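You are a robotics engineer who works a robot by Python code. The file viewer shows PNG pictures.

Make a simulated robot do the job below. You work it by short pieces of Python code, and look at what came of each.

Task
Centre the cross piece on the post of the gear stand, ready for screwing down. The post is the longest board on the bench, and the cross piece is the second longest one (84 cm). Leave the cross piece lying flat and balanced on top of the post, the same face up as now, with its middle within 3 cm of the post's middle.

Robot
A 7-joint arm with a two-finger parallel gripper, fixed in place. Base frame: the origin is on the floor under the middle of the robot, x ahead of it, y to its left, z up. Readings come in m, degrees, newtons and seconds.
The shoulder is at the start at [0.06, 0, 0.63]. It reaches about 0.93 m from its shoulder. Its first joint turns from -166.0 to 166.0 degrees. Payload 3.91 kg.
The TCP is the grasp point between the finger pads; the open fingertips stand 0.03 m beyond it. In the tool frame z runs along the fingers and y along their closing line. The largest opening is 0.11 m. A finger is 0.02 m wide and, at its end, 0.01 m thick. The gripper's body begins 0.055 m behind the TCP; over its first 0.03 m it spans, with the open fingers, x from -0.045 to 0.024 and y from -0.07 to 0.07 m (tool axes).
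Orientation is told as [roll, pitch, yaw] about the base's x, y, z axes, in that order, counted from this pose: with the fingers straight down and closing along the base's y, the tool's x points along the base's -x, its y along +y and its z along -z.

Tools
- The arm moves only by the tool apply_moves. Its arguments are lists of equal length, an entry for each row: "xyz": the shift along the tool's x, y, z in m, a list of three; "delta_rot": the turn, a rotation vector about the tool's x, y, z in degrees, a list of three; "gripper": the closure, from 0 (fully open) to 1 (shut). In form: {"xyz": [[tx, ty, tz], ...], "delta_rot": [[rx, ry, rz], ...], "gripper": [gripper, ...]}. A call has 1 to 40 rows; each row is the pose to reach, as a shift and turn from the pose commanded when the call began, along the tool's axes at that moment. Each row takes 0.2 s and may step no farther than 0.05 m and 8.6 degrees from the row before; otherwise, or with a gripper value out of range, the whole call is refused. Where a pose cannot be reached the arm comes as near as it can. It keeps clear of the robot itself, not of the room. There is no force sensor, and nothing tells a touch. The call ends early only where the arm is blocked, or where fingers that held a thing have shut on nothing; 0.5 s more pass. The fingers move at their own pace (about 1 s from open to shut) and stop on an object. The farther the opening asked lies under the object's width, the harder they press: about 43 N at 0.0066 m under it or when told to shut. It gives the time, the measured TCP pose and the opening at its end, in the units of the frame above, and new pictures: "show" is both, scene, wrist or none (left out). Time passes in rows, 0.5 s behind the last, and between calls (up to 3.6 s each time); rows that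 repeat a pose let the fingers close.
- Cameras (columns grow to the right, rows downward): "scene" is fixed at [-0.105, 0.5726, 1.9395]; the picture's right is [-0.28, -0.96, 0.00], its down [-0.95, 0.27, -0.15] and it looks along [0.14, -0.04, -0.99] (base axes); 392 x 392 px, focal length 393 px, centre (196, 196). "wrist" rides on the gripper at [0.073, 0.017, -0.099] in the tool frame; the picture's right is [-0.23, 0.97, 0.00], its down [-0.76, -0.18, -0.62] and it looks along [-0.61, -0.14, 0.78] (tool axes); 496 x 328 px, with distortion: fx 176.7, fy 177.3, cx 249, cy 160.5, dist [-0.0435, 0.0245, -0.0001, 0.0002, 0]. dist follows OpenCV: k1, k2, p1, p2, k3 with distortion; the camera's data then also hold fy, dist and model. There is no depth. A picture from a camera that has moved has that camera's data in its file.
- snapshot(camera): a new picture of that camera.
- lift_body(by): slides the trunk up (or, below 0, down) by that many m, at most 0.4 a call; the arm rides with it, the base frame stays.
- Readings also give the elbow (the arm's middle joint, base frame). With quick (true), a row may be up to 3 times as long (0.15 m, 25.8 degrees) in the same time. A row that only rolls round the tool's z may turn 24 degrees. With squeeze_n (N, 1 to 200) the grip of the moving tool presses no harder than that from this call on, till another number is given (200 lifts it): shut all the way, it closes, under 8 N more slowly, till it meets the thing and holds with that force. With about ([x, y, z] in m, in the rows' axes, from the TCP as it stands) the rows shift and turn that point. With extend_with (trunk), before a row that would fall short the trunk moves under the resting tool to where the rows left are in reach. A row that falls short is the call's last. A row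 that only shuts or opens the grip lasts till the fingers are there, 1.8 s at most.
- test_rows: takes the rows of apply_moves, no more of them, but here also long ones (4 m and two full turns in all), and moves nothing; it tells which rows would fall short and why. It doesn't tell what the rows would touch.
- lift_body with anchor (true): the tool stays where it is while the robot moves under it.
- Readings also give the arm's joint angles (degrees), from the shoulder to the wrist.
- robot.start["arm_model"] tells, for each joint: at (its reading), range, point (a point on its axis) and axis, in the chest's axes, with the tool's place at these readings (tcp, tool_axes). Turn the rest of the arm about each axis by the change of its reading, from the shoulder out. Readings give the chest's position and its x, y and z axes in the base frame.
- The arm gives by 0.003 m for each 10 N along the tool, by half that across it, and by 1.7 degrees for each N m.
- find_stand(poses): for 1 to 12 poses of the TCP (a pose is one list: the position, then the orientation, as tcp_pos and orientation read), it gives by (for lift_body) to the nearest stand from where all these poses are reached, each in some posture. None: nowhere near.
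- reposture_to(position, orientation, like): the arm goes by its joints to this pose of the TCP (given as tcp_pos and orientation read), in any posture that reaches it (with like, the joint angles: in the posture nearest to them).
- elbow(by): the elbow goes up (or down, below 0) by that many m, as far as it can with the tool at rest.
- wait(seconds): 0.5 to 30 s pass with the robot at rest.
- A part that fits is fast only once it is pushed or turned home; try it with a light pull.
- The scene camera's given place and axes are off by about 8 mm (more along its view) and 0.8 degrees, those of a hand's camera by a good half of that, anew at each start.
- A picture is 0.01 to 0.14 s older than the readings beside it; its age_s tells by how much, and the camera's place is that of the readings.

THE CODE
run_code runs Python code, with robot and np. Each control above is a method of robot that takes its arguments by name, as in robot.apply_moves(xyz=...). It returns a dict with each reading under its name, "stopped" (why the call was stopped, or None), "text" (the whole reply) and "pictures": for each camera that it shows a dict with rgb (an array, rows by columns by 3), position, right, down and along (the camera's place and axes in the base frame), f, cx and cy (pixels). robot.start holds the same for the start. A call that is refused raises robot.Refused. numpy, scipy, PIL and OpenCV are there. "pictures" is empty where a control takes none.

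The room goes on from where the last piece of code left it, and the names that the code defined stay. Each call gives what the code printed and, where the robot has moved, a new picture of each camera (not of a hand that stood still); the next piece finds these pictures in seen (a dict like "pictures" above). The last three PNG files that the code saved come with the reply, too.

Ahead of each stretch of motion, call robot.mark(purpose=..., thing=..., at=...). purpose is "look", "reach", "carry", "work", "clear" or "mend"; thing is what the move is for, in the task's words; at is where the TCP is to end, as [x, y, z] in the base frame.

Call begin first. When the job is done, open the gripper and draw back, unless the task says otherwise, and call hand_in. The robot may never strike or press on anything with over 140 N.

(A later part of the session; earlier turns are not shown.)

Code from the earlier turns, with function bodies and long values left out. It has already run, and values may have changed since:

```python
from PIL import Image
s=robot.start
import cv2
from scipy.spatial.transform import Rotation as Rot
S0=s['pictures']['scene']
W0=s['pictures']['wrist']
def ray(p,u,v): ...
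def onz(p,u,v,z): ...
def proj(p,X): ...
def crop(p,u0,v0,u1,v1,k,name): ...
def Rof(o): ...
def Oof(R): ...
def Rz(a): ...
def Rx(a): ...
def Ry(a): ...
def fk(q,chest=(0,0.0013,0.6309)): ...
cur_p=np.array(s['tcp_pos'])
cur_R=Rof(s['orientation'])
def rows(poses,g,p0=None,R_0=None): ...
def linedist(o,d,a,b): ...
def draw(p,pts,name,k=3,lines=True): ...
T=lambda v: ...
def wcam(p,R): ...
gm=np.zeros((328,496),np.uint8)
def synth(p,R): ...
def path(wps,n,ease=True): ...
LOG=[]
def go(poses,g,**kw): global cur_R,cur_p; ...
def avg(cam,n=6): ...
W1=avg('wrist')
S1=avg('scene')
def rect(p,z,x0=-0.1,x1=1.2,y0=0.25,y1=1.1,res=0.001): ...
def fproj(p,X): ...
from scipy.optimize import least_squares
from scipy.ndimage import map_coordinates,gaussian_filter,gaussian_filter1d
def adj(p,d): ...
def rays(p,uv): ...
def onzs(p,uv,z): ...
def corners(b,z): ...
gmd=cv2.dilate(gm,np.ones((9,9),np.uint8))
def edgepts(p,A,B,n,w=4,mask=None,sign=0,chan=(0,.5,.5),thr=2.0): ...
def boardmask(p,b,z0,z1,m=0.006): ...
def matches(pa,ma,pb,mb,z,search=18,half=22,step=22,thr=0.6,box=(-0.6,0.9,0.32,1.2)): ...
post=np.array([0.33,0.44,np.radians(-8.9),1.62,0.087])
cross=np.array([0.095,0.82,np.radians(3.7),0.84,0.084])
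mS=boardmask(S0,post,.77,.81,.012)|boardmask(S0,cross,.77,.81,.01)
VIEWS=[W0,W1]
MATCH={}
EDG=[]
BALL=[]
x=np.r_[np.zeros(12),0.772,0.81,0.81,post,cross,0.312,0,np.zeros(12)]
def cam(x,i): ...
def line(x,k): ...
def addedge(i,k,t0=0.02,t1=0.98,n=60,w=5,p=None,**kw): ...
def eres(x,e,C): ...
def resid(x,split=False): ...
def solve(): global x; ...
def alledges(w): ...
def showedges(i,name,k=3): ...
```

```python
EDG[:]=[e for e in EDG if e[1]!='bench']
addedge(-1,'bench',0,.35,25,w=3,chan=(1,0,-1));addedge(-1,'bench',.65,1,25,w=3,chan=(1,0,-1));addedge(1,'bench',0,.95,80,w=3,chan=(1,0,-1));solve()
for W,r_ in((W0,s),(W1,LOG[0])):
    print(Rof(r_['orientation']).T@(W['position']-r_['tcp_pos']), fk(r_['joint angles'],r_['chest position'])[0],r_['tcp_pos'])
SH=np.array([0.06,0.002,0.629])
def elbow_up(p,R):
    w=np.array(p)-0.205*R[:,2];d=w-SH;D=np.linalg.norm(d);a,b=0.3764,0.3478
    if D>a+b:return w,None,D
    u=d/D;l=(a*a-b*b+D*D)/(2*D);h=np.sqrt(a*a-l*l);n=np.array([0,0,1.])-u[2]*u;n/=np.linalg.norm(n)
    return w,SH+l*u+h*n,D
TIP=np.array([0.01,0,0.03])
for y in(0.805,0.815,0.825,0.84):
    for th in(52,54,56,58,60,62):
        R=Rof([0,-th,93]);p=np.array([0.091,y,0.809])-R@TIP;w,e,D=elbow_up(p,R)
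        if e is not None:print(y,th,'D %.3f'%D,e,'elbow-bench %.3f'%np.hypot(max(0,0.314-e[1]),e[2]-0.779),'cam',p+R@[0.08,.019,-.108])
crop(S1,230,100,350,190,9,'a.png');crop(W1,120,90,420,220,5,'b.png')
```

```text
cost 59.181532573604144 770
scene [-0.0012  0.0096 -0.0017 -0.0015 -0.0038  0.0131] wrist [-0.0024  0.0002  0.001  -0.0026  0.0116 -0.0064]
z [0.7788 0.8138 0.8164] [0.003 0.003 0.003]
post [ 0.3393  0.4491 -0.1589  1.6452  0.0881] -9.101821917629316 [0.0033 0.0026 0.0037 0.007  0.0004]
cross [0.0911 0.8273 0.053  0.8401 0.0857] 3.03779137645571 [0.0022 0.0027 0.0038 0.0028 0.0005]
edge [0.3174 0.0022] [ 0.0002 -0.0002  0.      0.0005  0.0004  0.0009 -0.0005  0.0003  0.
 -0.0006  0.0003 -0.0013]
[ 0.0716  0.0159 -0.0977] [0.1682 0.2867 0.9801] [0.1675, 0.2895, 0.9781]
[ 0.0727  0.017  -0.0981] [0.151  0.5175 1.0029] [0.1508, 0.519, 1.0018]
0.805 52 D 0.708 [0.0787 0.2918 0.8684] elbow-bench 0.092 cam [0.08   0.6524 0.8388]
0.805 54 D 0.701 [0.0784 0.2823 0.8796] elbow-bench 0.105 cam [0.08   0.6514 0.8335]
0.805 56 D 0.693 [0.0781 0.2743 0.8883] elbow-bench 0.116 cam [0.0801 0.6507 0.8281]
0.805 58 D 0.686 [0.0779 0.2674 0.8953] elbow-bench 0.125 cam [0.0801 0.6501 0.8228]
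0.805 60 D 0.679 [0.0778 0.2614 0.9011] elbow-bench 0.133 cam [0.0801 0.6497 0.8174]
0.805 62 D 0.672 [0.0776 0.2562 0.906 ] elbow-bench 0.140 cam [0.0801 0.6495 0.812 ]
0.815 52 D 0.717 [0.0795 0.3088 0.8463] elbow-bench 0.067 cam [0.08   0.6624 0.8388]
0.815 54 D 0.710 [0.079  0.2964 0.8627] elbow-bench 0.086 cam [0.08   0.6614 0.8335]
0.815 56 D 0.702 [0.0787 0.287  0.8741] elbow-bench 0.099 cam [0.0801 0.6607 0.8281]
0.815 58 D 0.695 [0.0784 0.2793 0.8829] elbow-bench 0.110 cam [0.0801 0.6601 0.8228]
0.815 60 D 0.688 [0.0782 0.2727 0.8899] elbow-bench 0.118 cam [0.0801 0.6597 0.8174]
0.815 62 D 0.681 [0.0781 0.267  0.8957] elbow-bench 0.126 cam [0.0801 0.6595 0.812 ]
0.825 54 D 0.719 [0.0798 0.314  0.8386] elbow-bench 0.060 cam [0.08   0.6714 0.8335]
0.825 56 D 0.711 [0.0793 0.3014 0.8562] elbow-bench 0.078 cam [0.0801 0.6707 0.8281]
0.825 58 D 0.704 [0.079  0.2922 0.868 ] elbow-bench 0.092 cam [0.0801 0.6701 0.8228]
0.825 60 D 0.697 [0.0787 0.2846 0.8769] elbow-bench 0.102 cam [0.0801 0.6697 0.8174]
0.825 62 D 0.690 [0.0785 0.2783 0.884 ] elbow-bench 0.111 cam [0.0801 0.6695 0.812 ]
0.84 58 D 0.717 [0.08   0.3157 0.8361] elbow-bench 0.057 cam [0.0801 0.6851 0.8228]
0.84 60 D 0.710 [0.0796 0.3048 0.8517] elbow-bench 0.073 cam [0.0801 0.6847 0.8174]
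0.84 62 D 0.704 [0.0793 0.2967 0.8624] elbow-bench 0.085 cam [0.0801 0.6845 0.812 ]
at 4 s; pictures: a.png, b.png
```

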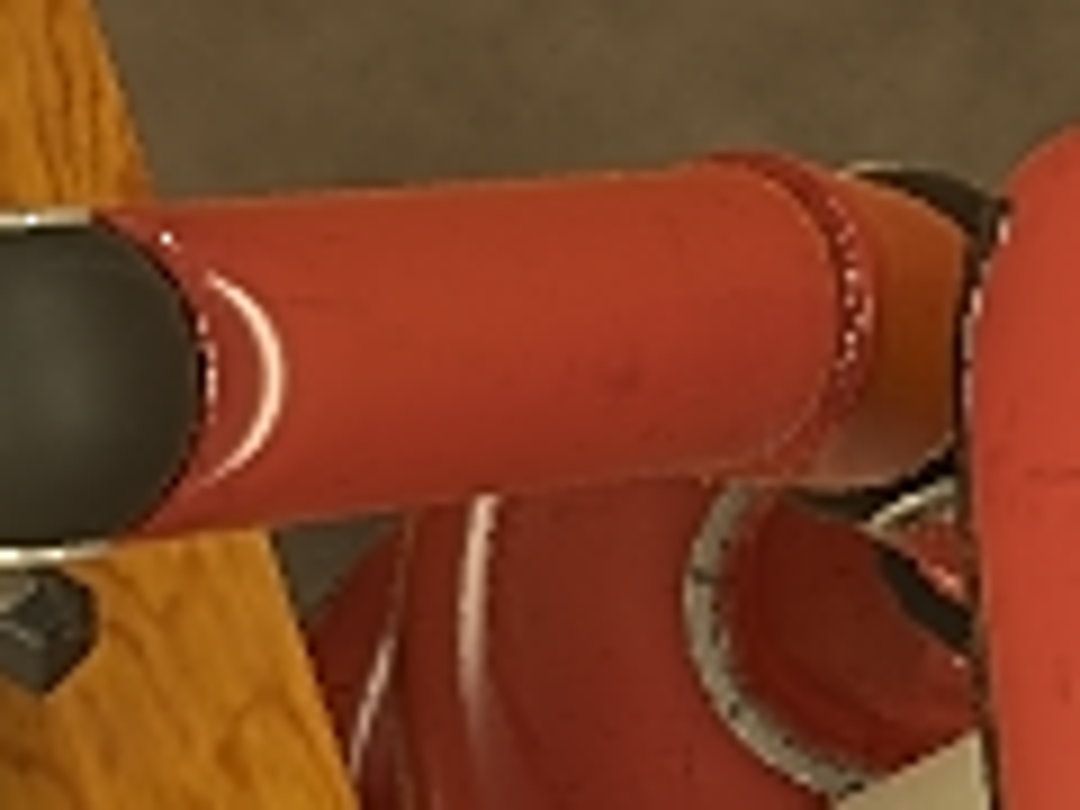

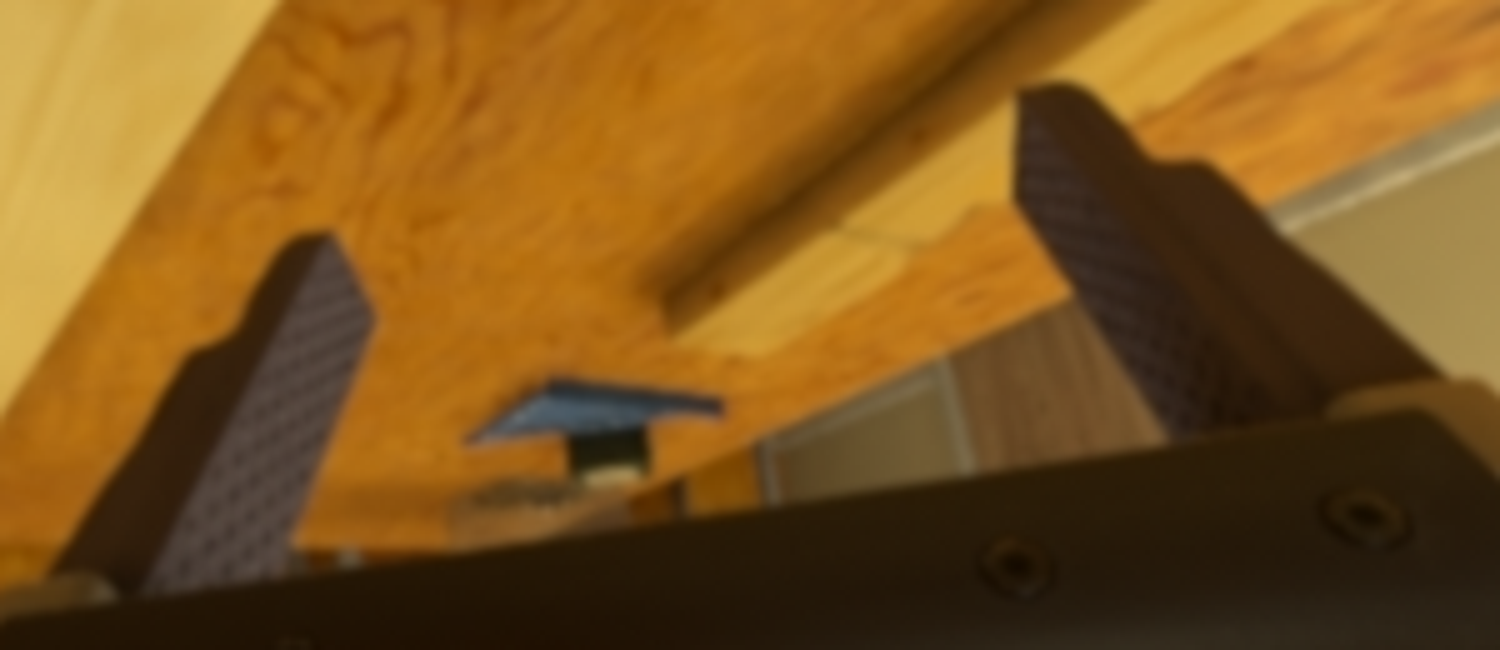

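```python
def tippose(t,th,yaw):
    R=Rof([0,-th,yaw]);return np.array(t)-R@TIP,R
def report(ps):
    for p,R in ps:
        w,e,D=elbow_up(p,R)
        print(p,Oof(R).round(1),'D %.3f'%D,e,None if e is None else 'eb %.3f'%np.hypot(max(0,0.316-e[1]),e[2]-0.779),'cam',(p+R@[0.08,.019,-.108]).round(3))
ph,Rh=tippose([0.0915,0.816,0.836],60,93)
ps=path([[*cur_p,*Oof(cur_R)],[0.108,0.70,0.935,0,-51,79],[*ph,*Oof(Rh)]],13)
report(ps)
t=robot.test_rows(**rows(ps,0));print(t['text'])
if t['text'].startswith('every') and max(elbow_up(*a)[2] for a in ps)<0.716:
    robot.mark(purpose='reach',thing='cross piece',at=ph.tolist())
    r=go(ps,0)
    W2=avg('wrist');S2=avg('scene')
    crop(W2,0,0,496,328,3,'a.png');crop(S2,0,0,392,392,3,'b.png')
```

```text
[0.146  0.5349 0.9974] [  0.  -31.9  48.1] D 0.706 [0.0653 0.1764 0.9625] eb 0.231 cam [0.048 0.455 1.047]
[0.141  0.5543 0.9932] [ -0.  -34.3  52. ] D 0.705 [0.0638 0.18   0.9606] eb 0.227 cam [0.048 0.466 1.037]
[0.1352 0.577  0.9871] [ -0.  -37.1  56.6] D 0.703 [0.0628 0.1838 0.9586] eb 0.223 cam [0.048 0.48  1.025]
[0.1291 0.602  0.9789] [  0.  -40.1  61.5] D 0.701 [0.0623 0.1882 0.9561] eb 0.218 cam [0.05  0.496 1.01 ]
[0.1229 0.6285 0.9688] [  0.  -43.2  66.5] D 0.698 [0.0627 0.194  0.9528] eb 0.212 cam [0.053 0.515 0.993]
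[0.117  0.6553 0.9572] [  0.  -46.2  71.4] D 0.696 [0.0638 0.2018 0.948 ] eb 0.204 cam [0.056 0.535 0.974]
[0.1115 0.6818 0.9444] [  0.  -49.1  76. ] D 0.695 [0.0655 0.212  0.9413] eb 0.193 cam [0.061 0.556 0.955]
[0.1067 0.7071 0.9311] [  0.  -51.7  80.2] D 0.695 [0.0678 0.2244 0.9326] eb 0.179 cam [0.065 0.578 0.935]
[0.1025 0.7306 0.916 ] [ -0.  -54.1  83.8] D 0.696 [0.0703 0.237  0.9228] eb 0.164 cam [0.069 0.599 0.915]
[0.099  0.7515 0.8998] [  0.  -56.1  87. ] D 0.697 [0.0728 0.2495 0.9123] eb 0.149 cam [0.073 0.618 0.894]
[0.0961 0.7695 0.8842] [  0.  -57.8  89.6] D 0.698 [0.0752 0.2613 0.9014] eb 0.134 cam [0.076 0.636 0.874]
[0.094  0.7842 0.8704] [  0.  -59.1  91.6] D 0.700 [0.0773 0.2718 0.8909] eb 0.120 cam [0.079 0.65  0.857]
[0.0926 0.795  0.8597] [  0. -60.  93.] D 0.701 [0.0789 0.2801 0.8819] eb 0.109 cam [0.081 0.661 0.844]
every row is in reach
time_s: 7.3
tcp_pos: [0.0937, 0.7933, 0.8616]
orientation: [-0.4, -60.0, 93.3]
opening: 0.1101
joint angles: [-76.9, 42.6, 23.9, 41.5, -15.7, 37.8, -0.6]
elbow: [0.1076, 0.276, 0.883]
joints allow a turn about the tool's z of: [190.0, -180.0]
trunk travel left (down, up): [-0.185, 0.005]
chest position: [0.0003, 0.0034, 0.6307]
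chest axes: [[1.0, 0.0, 0.0], [0.0, 1.0, -0.0049], [0.0, 0.0049, 1.0]]
cmd [0.0926 0.795  0.8597] [  0. -60.  93.]
at 7 s; pictures: scene, wrist, a.png, b.png
```

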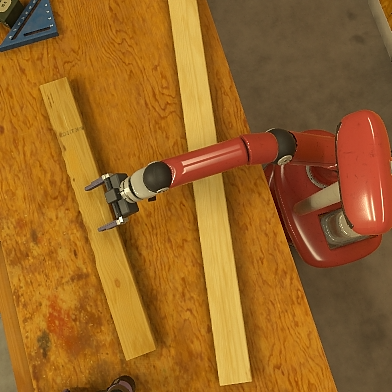

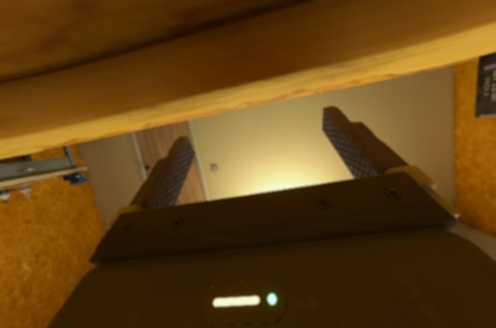

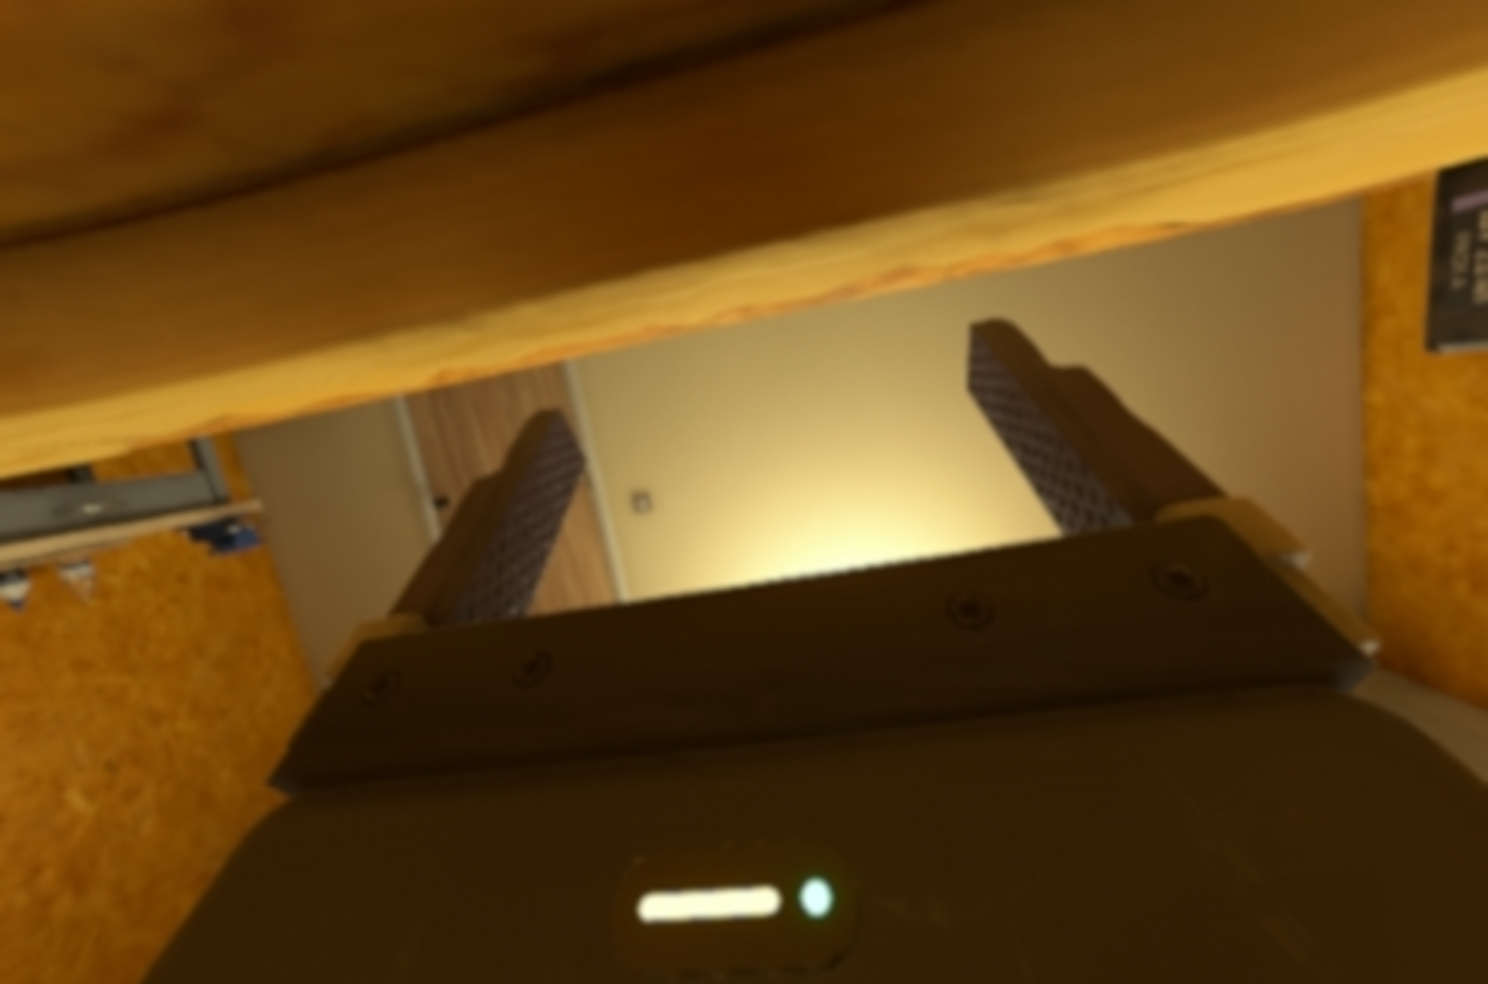

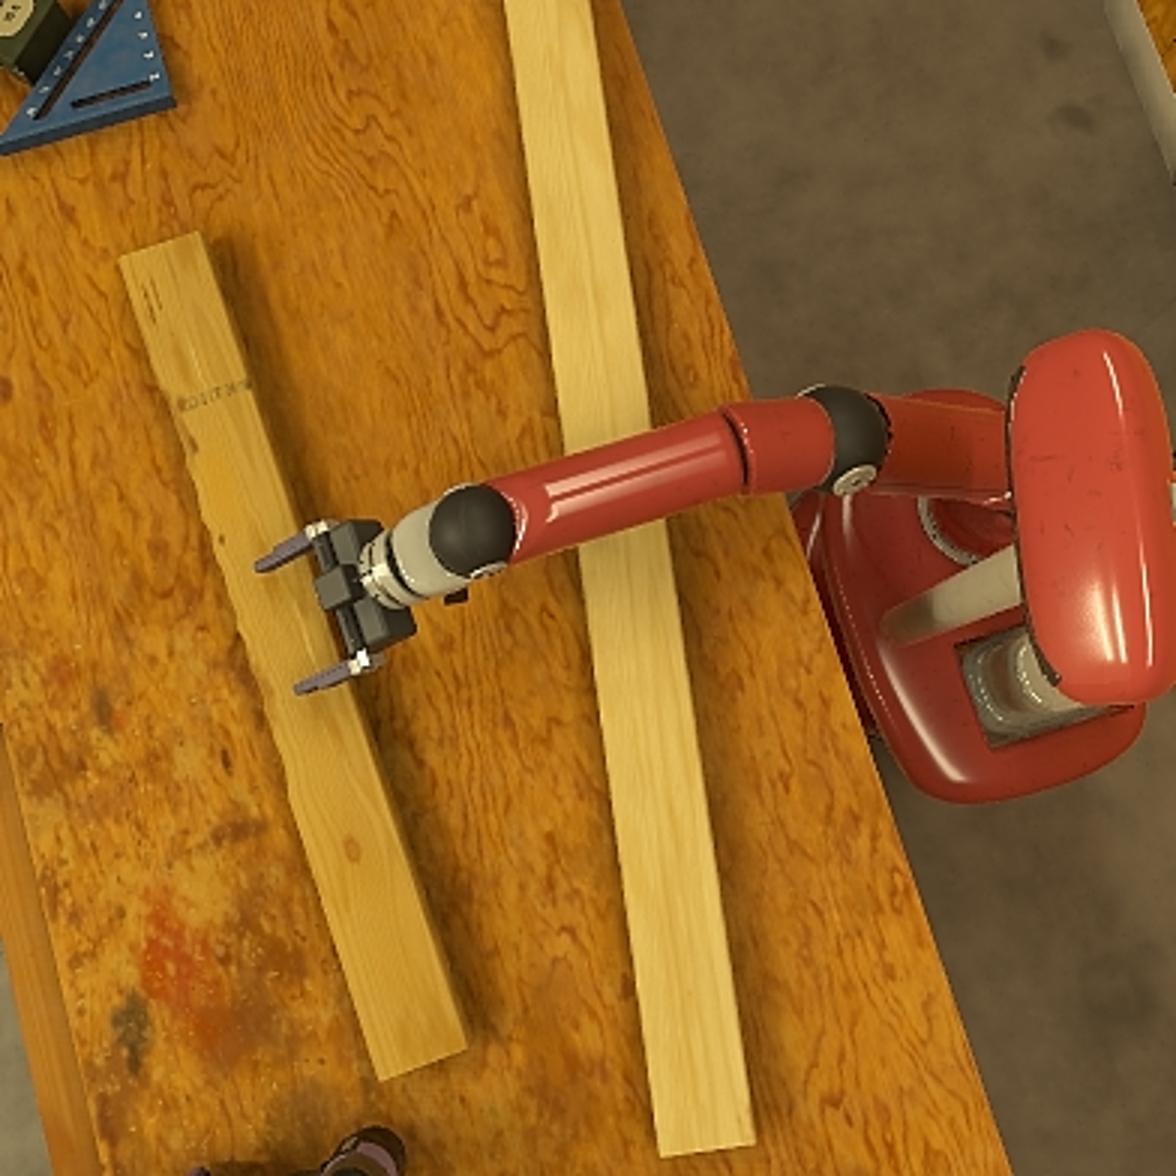

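```python
VIEWS.append(W2);x=np.r_[x,np.zeros(6)]
addedge(2,'c0',.2,.8,90,w=7,thr=1.5);solve()
showedges(2,'a.png')
c2=cam(x,2);cs=cam(x,-1)
bot=corners(x[20:25],x[12]);
tipsuv=np.array([(557,409),(970,324),(586,459),(968,387)])/3-.33
Tm=lambda v:cur_p+cur_R@np.array(v)
print(fproj(c2,[Tm([.01,-.055,.03]),Tm([.01,.055,.03]),Tm([-.01,-.055,.03]),Tm([-.01,.055,.03])]),tipsuv)
d=rays(c2,tipsuv)
for a,b in((0,1),(2,3)):
    tt=np.linalg.lstsq(np.stack([-d[a],d[b]],1),cur_R[:,1]*0.11,rcond=None)[0]
    A,B=c2['position']+d[a]*tt[0],c2['position']+d[b]*tt[1];print(A,B,cur_R.T@(A-cur_p),cur_R.T@(B-cur_p))
print('scene tips',onzs(cs,np.array([(256,568),(295,691)])/3-.33,0.845))
print('bottom edge',[ (lambda dd:(c2['position']+dd*(((bot[0]-c2['position'])@cur_R[:,1][[1,0,2]].__mul__([-1,1,0]))/(dd@cur_R[:,1][[1,0,2]].__mul__([-1,1,0])))))(dd) for dd in rays(c2,np.array([(0,247),(300,178),(600,92),(880,8)])/3)])
```

```text
cost 62.47729346136244 830
scene [-0.0005  0.0095 -0.0018 -0.0016 -0.004   0.0134] wrist [-0.0026  0.0004  0.0003 -0.0026  0.0114 -0.0061]
z [0.7796 0.8146 0.8171] [0.0023 0.0023 0.0023]
post [ 0.3388  0.4487 -0.1591  1.6442  0.0881] -9.116698785250732 [0.0031 0.0023 0.0027 0.0066 0.0004]
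cross [0.0909 0.8267 0.0528 0.8397 0.0857] 3.023855062813216 [0.0018 0.0024 0.003  0.0026 0.0005]
edge [0.3172 0.0019] [ 0.0001 -0.0003 -0.      0.0005  0.0004  0.0009 -0.0003  0.0005  0.0001
 -0.0007  0.0004 -0.0013 -0.     -0.0002 -0.0001  0.0001 -0.0001  0.0001]
[[186.4479 132.7009]
 [320.5839 105.4965]
 [195.7731 151.5292]
 [319.8234 128.3316]] [[185.3367 136.0033]
 [323.0033 107.67  ]
 [195.0033 152.67  ]
 [322.3367 128.67  ]]
[0.1463 0.8148 0.8387] [0.0365 0.809  0.8382] [ 0.0096 -0.0547  0.0251] [0.0101 0.0553 0.0253]
[0.1453 0.8248 0.854 ] [0.0355 0.8191 0.8538] [-0.0086 -0.0542  0.0262] [-0.0084  0.0558  0.0263]
scene tips [[0.1528 0.8301 0.845 ]
 [0.0302 0.8241 0.845 ]]
bottom edge [array([0.254 , 0.7922, 0.7817]), array([0.1796, 0.7883, 0.7817]), array([0.1104, 0.7847, 0.7816]), array([0.0551, 0.7818, 0.7807])]
at 7 s; pictures: a.png
```

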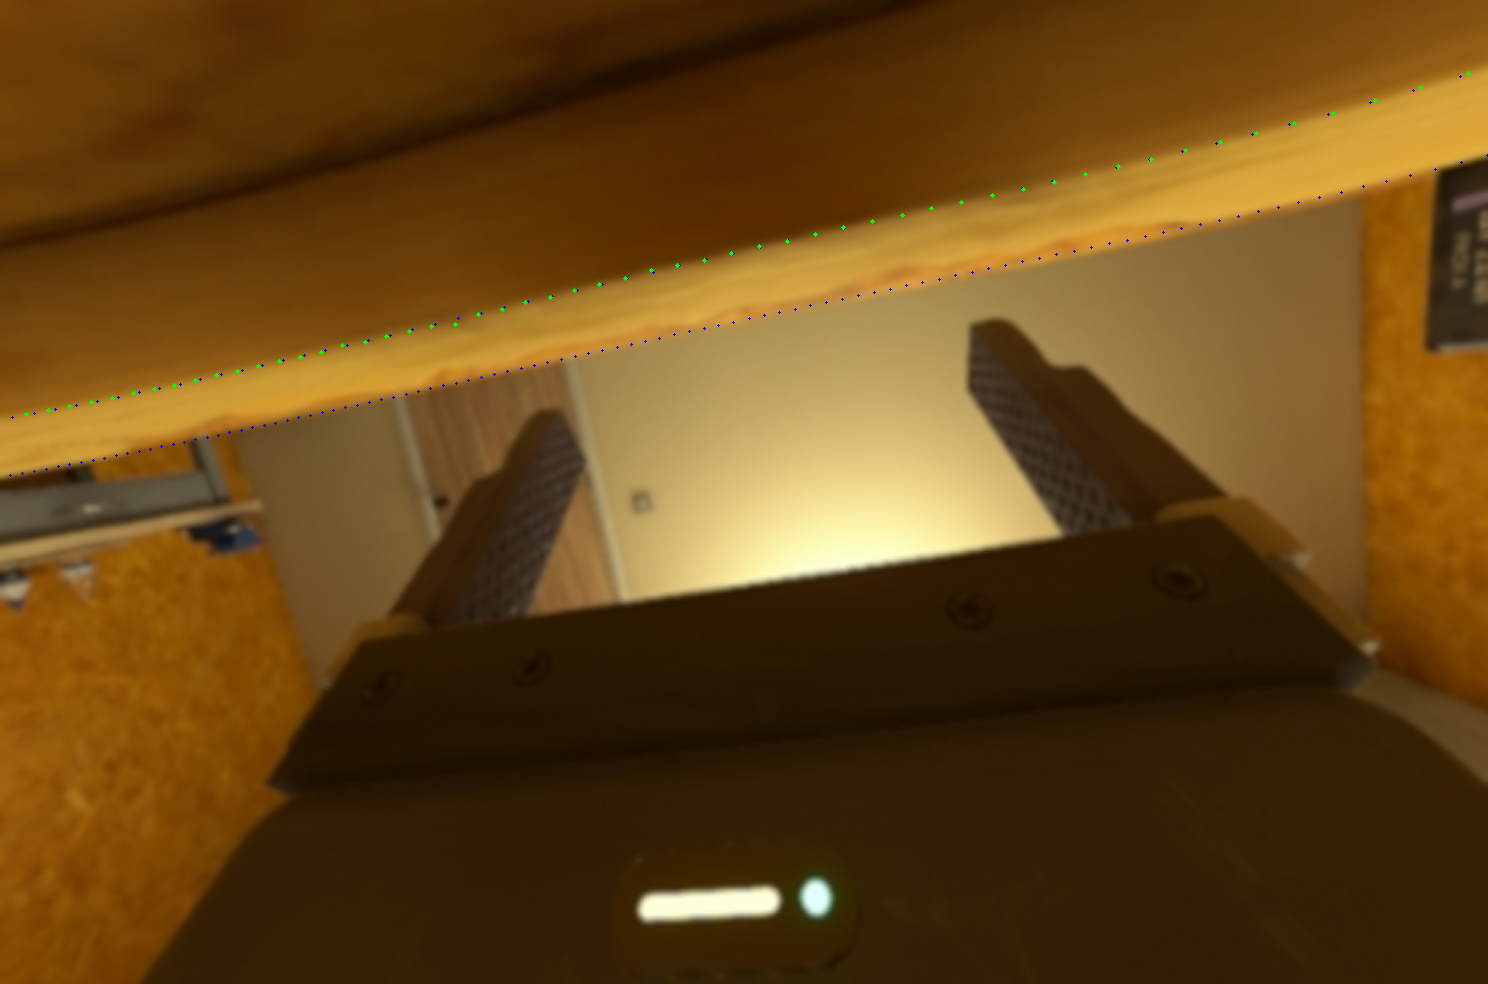

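```python
def dragpose(f):
    return tippose([0.0913+f*(0.109-0.0913),0.820+f*(0.593-0.820),0.8085-0.001*f],np.interp(f,[0,.45,1],[59.5,46,38]),93-12.1*f)
ps=[tippose([0.0914,y,z],th,93) for y,z,th in((0.818,0.827,59.8),(0.820,0.818,59.6),(0.820,0.812,59.5),(0.820,0.8085,59.5))]+[dragpose(f) for f in(0.015,0.06,0.12,0.19,0.25)]
report(ps+[dragpose(f) for f in(.4,.5,.6,.8,1)])
t=robot.test_rows(**rows(ps,0));print(t['text'])
if t['text'].startswith('every'):
    robot.mark(purpose='work',thing='cross piece',at=ps[-1][0].tolist())
    r=go(ps,0)
    crop(r['pictures']['wrist'],0,0,496,328,3,'a.png');crop(r['pictures']['scene'],0,0,392,392,3,'b.png')
```

```text
[0.0925 0.7971 0.8507] [ -0.  -59.8  93. ] D 0.700 [0.0788 0.2809 0.8811] eb 0.108 cam [0.081 0.663 0.836]
[0.0925 0.7992 0.8418] [ -0.  -59.6  93. ] D 0.698 [0.0788 0.2818 0.88  ] eb 0.107 cam [0.081 0.665 0.827]
[0.0925 0.7993 0.8358] [ -0.  -59.5  93. ] D 0.696 [0.0787 0.2808 0.8811] eb 0.108 cam [0.081 0.665 0.822]
[0.0925 0.7993 0.8323] [ -0.  -59.5  93. ] D 0.694 [0.0787 0.2801 0.8819] eb 0.109 cam [0.081 0.665 0.818]
[0.0926 0.796  0.8325] [  0.  -59.   92.8] D 0.693 [0.0784 0.2775 0.8848] eb 0.113 cam [0.08  0.661 0.819]
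[0.0932 0.7864 0.8329] [ -0.  -57.7  92.3] D 0.688 [0.0775 0.2697 0.893 ] eb 0.123 cam [0.079 0.652 0.823]
[0.0939 0.7735 0.8335] [  0.  -55.9  91.5] D 0.682 [0.0765 0.2597 0.9028] eb 0.136 cam [0.079 0.639 0.828]
[0.0949 0.7586 0.8341] [ -0.  -53.8  90.7] D 0.676 [0.0754 0.2486 0.913 ] eb 0.150 cam [0.078 0.624 0.833]
[0.0957 0.7458 0.8346] [  0. -52.  90.] D 0.671 [0.0745 0.2394 0.9207] eb 0.161 cam [0.077 0.611 0.838]
[0.0979 0.7138 0.8357] [  0.  -47.5  88.2] D 0.659 [0.0727 0.2175 0.9373] eb 0.186 cam [0.075 0.581 0.85 ]
[0.0994 0.6922 0.8362] [  0.  -45.3  86.9] D 0.649 [0.0716 0.2011 0.9482] eb 0.205 cam [0.073 0.56  0.855]
[0.1009 0.6703 0.8365] [ -0.  -43.8  85.7] D 0.636 [0.0704 0.1824 0.9592] eb 0.224 cam [0.072 0.54  0.859]
[0.1041 0.6264 0.8369] [ -0.  -40.9  83.3] D 0.611 [0.0683 0.1462 0.9766] eb 0.261 cam [0.07  0.498 0.866]
[0.1073 0.5825 0.8373] [  0.  -38.   80.9] D 0.588 [0.0665 0.1109 0.9892] eb 0.294 cam [0.068 0.458 0.873]
every row is in reach
time_s: 9.6
tcp_pos: [0.0961, 0.7447, 0.8378]
orientation: [0.2, -52.1, 89.6]
opening: 0.1101
joint angles: [-75.3, 34.0, 21.2, 56.6, -15.5, 39.0, 5.0]
elbow: [0.1049, 0.2344, 0.9203]
joints allow a turn about the tool's z of: [190.0, -190.0]
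trunk travel left (down, up): [-0.185, 0.005]
chest position: [0.0003, 0.0032, 0.6306]
chest axes: [[1.0, 0.0, 0.0001], [0.0, 1.0, -0.0046], [-0.0001, 0.0046, 1.0]]
cmd [0.0957 0.7458 0.8346] [  0.    -52.     89.975]
at 10 s; pictures: scene, wrist, a.png, b.png
```

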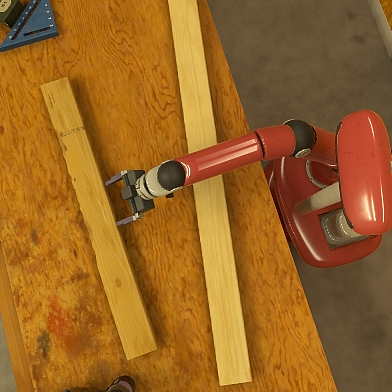

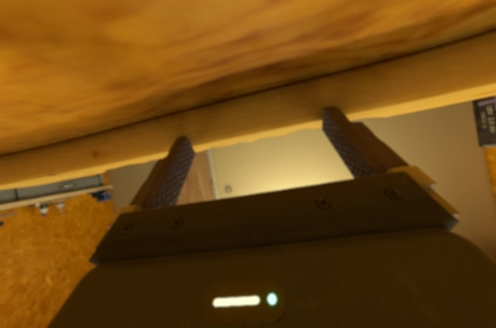

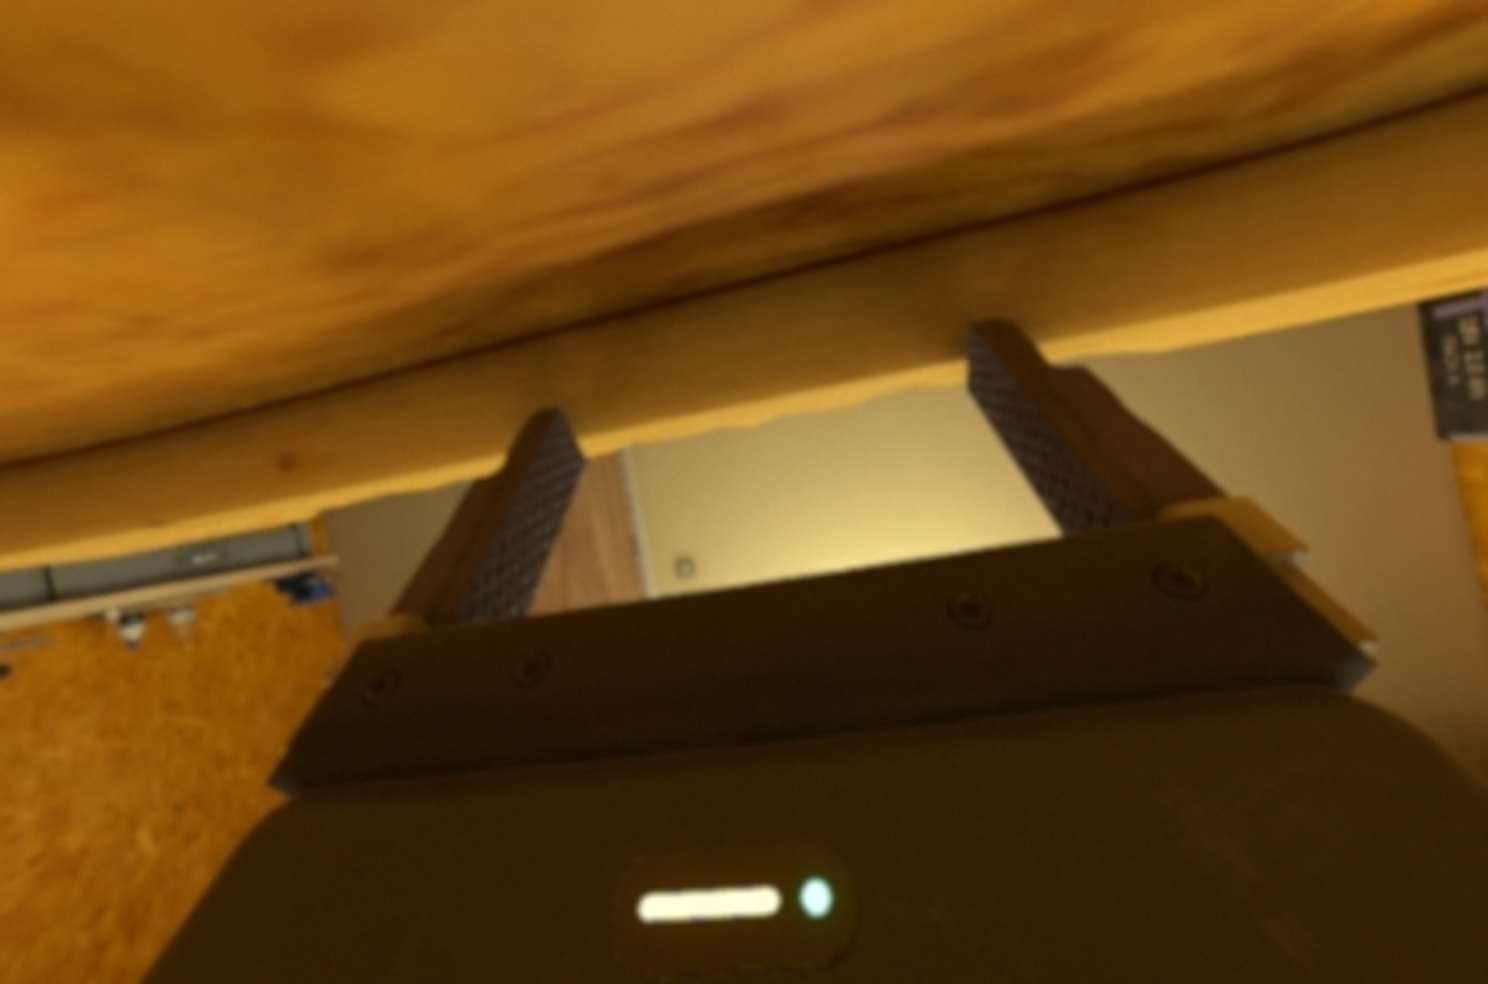

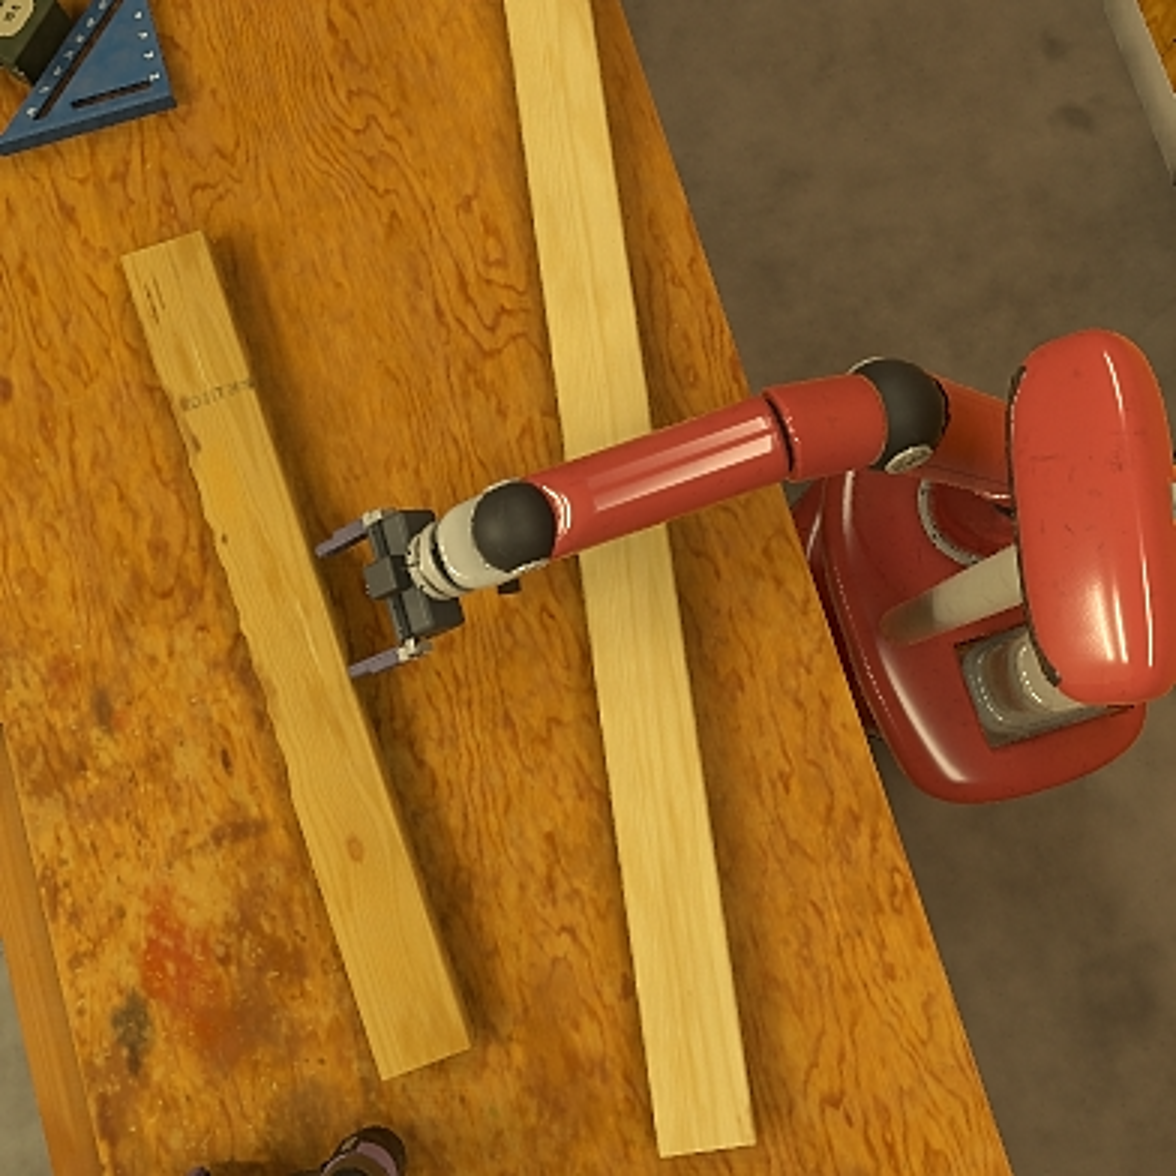

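```python
W3=avg('wrist');S3=avg('scene')
def fitboard(p,b0,z,w=4,mask=None,segs=None,show=None):
    c=cam(x,-1);c['rgb']=p['rgb'];b=np.array(b0,float)
    segs=segs or [(0,.02,.98,60),(1,.15,.85,12),(3,.15,.85,12),(2,.02,.16,10),(2,.8,.98,10)]
    for ww in(w,2):
        C=corners(b,z);E=[(i,edgepts(c,C[i]+(C[(i+1)%4]-C[i])*t0,C[i]+(C[(i+1)%4]-C[i])*t1,n,ww,mask=mask)) for i,t0,t1,n in segs]
        def f(v):
            C=corners(np.r_[v,b[3:]],z);r=[]
            for i,pts in E:
                if len(pts):
                    d=C[(i+1)%4]-C[i];d/=np.linalg.norm(d);r.append((onzs(c,pts,z)-C[i])@[-d[1],d[0],0]*1000)
            return np.concatenate(r)
        o=least_squares(f,b[:3],loss='cauchy',x_scale=.001);b[:3]=o.x
    print('fit',b[:2],np.degrees(b[2]).round(2),'med res mm',np.median(abs(o.fun)).round(2),[len(e[1]) for e in E])
    if show:draw(c,[corners(b,z)[[0,1,2,3,0]]],show)
    return b
b3=fitboard(S3,x[20:25],x[14])
def tipinfo(W,b):
    c=adj(W,x[6:12]);d=rays(c,tipsuv);ty=np.stack([c['right'],c['down'],c['along']],1)@(np.stack([c2['right'],c2['down'],c2['along']])@Rh[:,1])
    tt=np.linalg.lstsq(np.stack([-d[0],d[1]],1),ty*0.11,rcond=None)[0]
    print('tips',c['position']+d[0]*tt[0],c['position']+d[1]*tt[1])
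    C=corners(b,x[14]);pts=edgepts(c,C[0]+(C[1]-C[0])*.3,C[0]+(C[1]-C[0])*.7,40,4,mask=gmd);n=np.array([-np.sin(b[2]),np.cos(b[2]),0]);dd=rays(c,pts)
    print('edge',(c['position']+dd*(((C[0]-c['position'])@n)/(dd@n))[:,None])[::4])
tipinfo(W3,b3)
for r_ in LOG: print(fk(r_['joint angles'],r_['chest position'])[0],r_['tcp_pos'])
```

```text
fit [0.0909 0.8241] 3.06 med res mm 0.04 [60, 12, 12, 10, 10]
tips [0.1493 0.7594 0.8106] [0.0393 0.7598 0.8106]
edge [[-0.0744  0.7724  0.8159]
 [-0.0401  0.7742  0.816 ]
 [-0.0057  0.7761  0.816 ]
 [ 0.0631  0.7797  0.8158]
 [ 0.0975  0.7816  0.8159]
 [ 0.1319  0.7834  0.8157]
 [ 0.2265  0.7885  0.8157]
 [ 0.2609  0.7903  0.8158]]
[0.151  0.5175 1.0029] [0.1508, 0.519, 1.0018]
[0.0948 0.7923 0.8665] [0.0937, 0.7933, 0.8616]
[0.0987 0.7432 0.8406] [0.0961, 0.7447, 0.8378]
at 10 s; pictures: none, as the robot has not moved
```

```python
TIP=np.array([0.0098,0,0.0255])
print(cur_p+cur_R@TIP)
def dragpose(f):
    return tippose([0.0911+f*(0.109-0.0911),0.820+f*(0.596-0.820),0.806-0.003*f],np.interp(f,[0,.1,.5,1],[60,59,47,42]),93-12.1*f)
ps=[tippose([xx,y,z],th,yaw) for xx,y,z,th,yaw in((.0955,.761,.818,52.5,90.2),(.095,.768,.827,54,90.6),(.0935,.785,.832,56.5,91.5),(.092,.804,.831,58.8,92.4),(.0913,.816,.825,59.8,92.9),(.0911,.820,.817,60,93),(.0911,.820,.811,60,93),(.0911,.820,.806,60,93))]+[dragpose(f) for f in(0.01,0.035,0.07)]
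report(ps)
t=robot.test_rows(**rows(ps,0));print(t['text'])
if t['text'].startswith('every'):
    robot.mark(purpose='mend',thing='cross piece',at=ps[-1][0].tolist())
    r=go(ps,0)
    crop(r['pictures']['wrist'],0,0,496,328,3,'a.png')
    b4=fitboard(r['pictures']['scene'],b3-[0,.006,0,0,0],x[14],show='b.png');tipinfo(r['pictures']['wrist'],b4)
```

```text
[0.0957 0.7598 0.8112]
[0.0955 0.7467 0.8413] [  0.  -52.5  90.2] D 0.674 [0.0748 0.24   0.9202] eb 0.160 cam [0.077 0.612 0.844]
[0.0952 0.7531 0.8499] [  0.  -54.   90.6] D 0.679 [0.0753 0.2444 0.9166] eb 0.155 cam [0.078 0.619 0.849]
[0.0939 0.7692 0.8542] [  0.  -56.5  91.5] D 0.687 [0.0764 0.2567 0.9057] eb 0.140 cam [0.078 0.634 0.847]
[0.0927 0.7873 0.8526] [  0.  -58.8  92.4] D 0.695 [0.0777 0.2717 0.891 ] eb 0.120 cam [0.079 0.653 0.84 ]
[0.0922 0.7989 0.8463] [  0.  -59.8  92.9] D 0.699 [0.0786 0.2819 0.88  ] eb 0.107 cam [0.08  0.665 0.831]
[0.092  0.8028 0.8382] [  0. -60.  93.] D 0.698 [0.0787 0.2843 0.8772] eb 0.103 cam [0.08  0.668 0.823]
[0.092  0.8028 0.8322] [  0. -60.  93.] D 0.696 [0.0786 0.283  0.8787] eb 0.105 cam [0.08  0.668 0.817]
[0.092  0.8028 0.8272] [  0. -60.  93.] D 0.694 [0.0785 0.2821 0.8797] eb 0.106 cam [0.08  0.668 0.812]
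[0.0921 0.8006 0.8272] [  0.  -59.9  92.9] D 0.692 [0.0783 0.2797 0.8824] eb 0.110 cam [0.08  0.666 0.812]
[0.0925 0.7951 0.8272] [  0.  -59.6  92.6] D 0.688 [0.0778 0.2739 0.8887] eb 0.117 cam [0.08  0.661 0.813]
[0.093  0.7874 0.8272] [  0.  -59.3  92.2] D 0.682 [0.0772 0.266  0.8968] eb 0.128 cam [0.079 0.653 0.814]
every row is in reach
time_s: 12.2
tcp_pos: [0.0926, 0.7853, 0.8409]
orientation: [0.0, -61.4, 92.2]
opening: 0.1101
joint angles: [-75.9, 38.8, 22.1, 52.7, -15.8, 29.1, 2.5]
elbow: [0.1121, 0.2587, 0.8998]
joints allow a turn about the tool's z of: [200.0, -190.0]
trunk travel left (down, up): [-0.185, 0.005]
chest position: [0.0, 0.0008, 0.6312]
chest axes: [[1.0, 0.0, 0.0004], [0.0, 1.0, -0.0019], [-0.0004, 0.0019, 1.0]]
cmd [0.093  0.7874 0.8272] [  0.    -59.3    92.153]
fit [0.0909 0.8238] 3.08 med res mm 0.24 [59, 12, 12, 10, 10]
tips [0.1457 0.806  0.8176] [0.0358 0.8022 0.8175]
edge [[-0.0399  0.7739  0.8163]
 [-0.0055  0.7757  0.8164]
 [ 0.0287  0.7776  0.817 ]
 [ 0.0804  0.7803  0.8161]
 [ 0.1147  0.7822  0.8162]
 [ 0.1748  0.7854  0.816 ]
 [ 0.2094  0.7873  0.8179]
 [ 0.2434  0.7891  0.8157]]
at 12 s; pictures: scene, wrist, a.png, b.png
```

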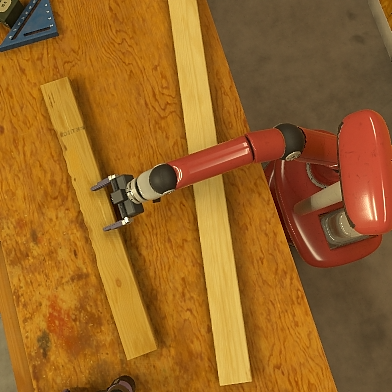

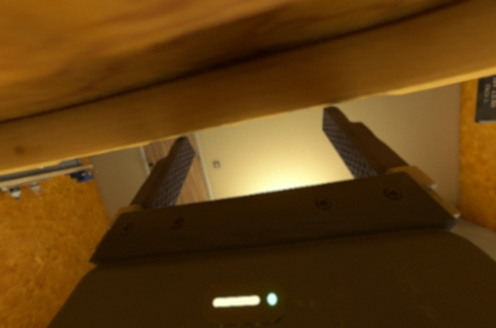

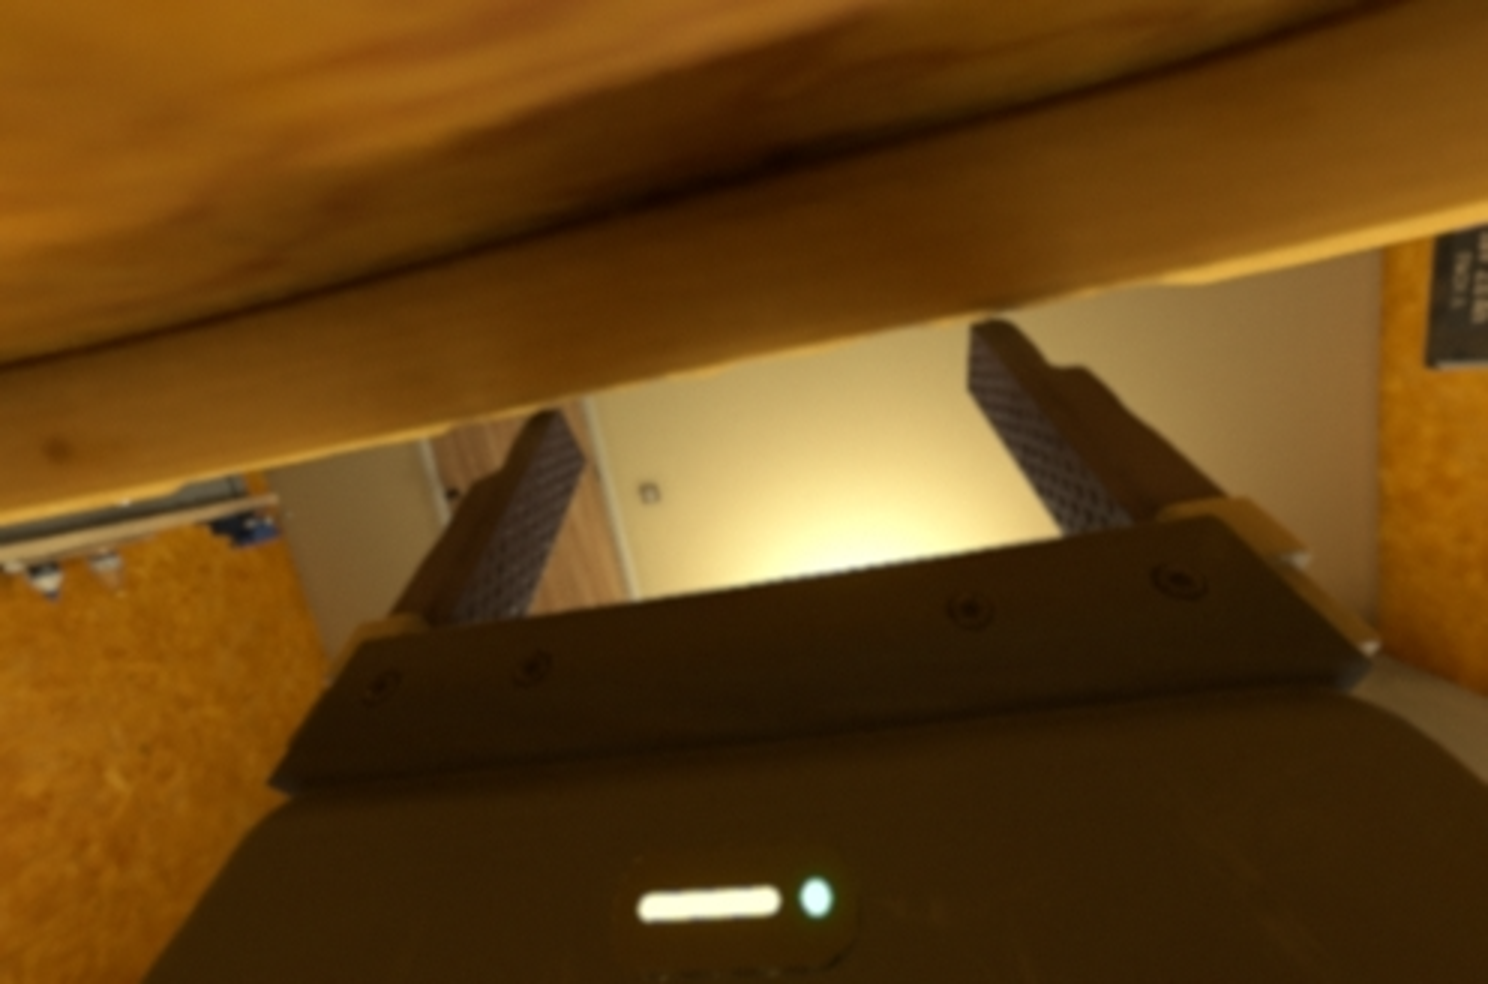

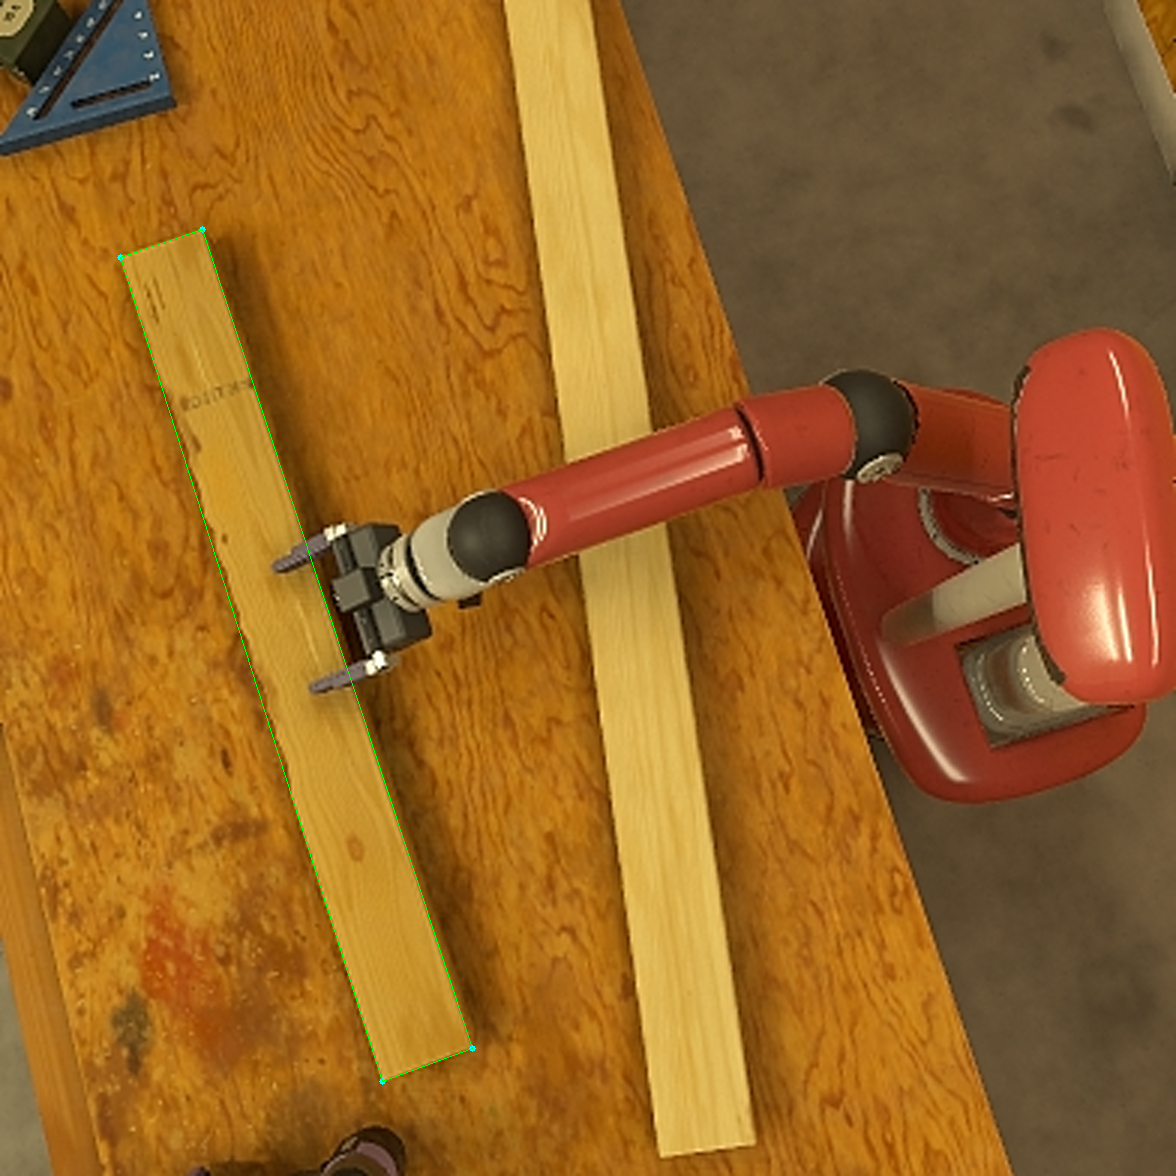

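```python
for r_ in [s]+LOG:
    p,R,J=fk(r_['joint angles'],(0,0,0));CA0=np.array(s['chest axes']).T;CA=np.array(r_['chest axes']).T;M=CA@CA0.T
    p=M@p+r_['chest position'];J=J@M.T+r_['chest position'];R=M@R
    print('tcp-fk',(np.array(r_['tcp_pos'])-p)*1000,'ori',np.array(r_['orientation'])-Oof(R),'elbow',(r_['elbow']-J[3])*1000)
S4=avg('scene');W4=avg('wrist')
cs=cam(x,-1);cs['rgb']=S4['rgb'];r=LOG[-1]
e=np.array(r['elbow']);dep=(e-cs['position'])@cs['along'];print('elbow px',fproj(cs,e),'m/px',dep/cs['f'])
crop(S4,230,110,350,180,10,'a.png');crop(S4,80,150,200,240,10,'b.png')
im=Image.fromarray(np.hstack([W1['rgb'][95:185,305:425],W0['rgb'][95:185,305:425]]));im=Image.fromarray((255*(np.array(im.resize((1440,540),Image.BICUBIC))/255.)**.55).astype(np.uint8))
im2=Image.fromarray(np.hstack([W1['rgb'][125:215,100:220],W0['rgb'][125:215,100:220]]));im2=(255*(np.array(im2.resize((1440,540),Image.BICUBIC))/255.)**.55).astype(np.uint8)
Image.fromarray(np.vstack([np.array(im),im2])).save('c.png')
```

```text
tcp-fk [-0.6775  2.7671 -2.0103] ori [-0.1567 -0.051   0.113 ] elbow [-1.3371 -0.2875  0.1037]
tcp-fk [ 0.0788  0.9244 -0.4708] ori [-0.1505  0.0836  0.166 ] elbow [-0.5074 -3.188  -1.758 ]
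tcp-fk [-0.7151  0.3027 -2.7359] ori [-0.1125  0.1595  0.0628] elbow [-0.84   -1.9548  0.6962]
tcp-fk [-2.2184  0.9358 -1.0104] ori [0.018  0.0683 0.0092] elbow [-2.5596 -2.5457 -0.6005]
tcp-fk [ 0.5148  2.9918 -3.2934] ori [-0.0058  0.1308  0.103 ] elbow [ 2.3372  1.7086 -1.5082]
elbow px [[285.6777 140.1509]] m/px 0.00272846027089683
at 12 s; pictures: a.png, b.png, c.png
```

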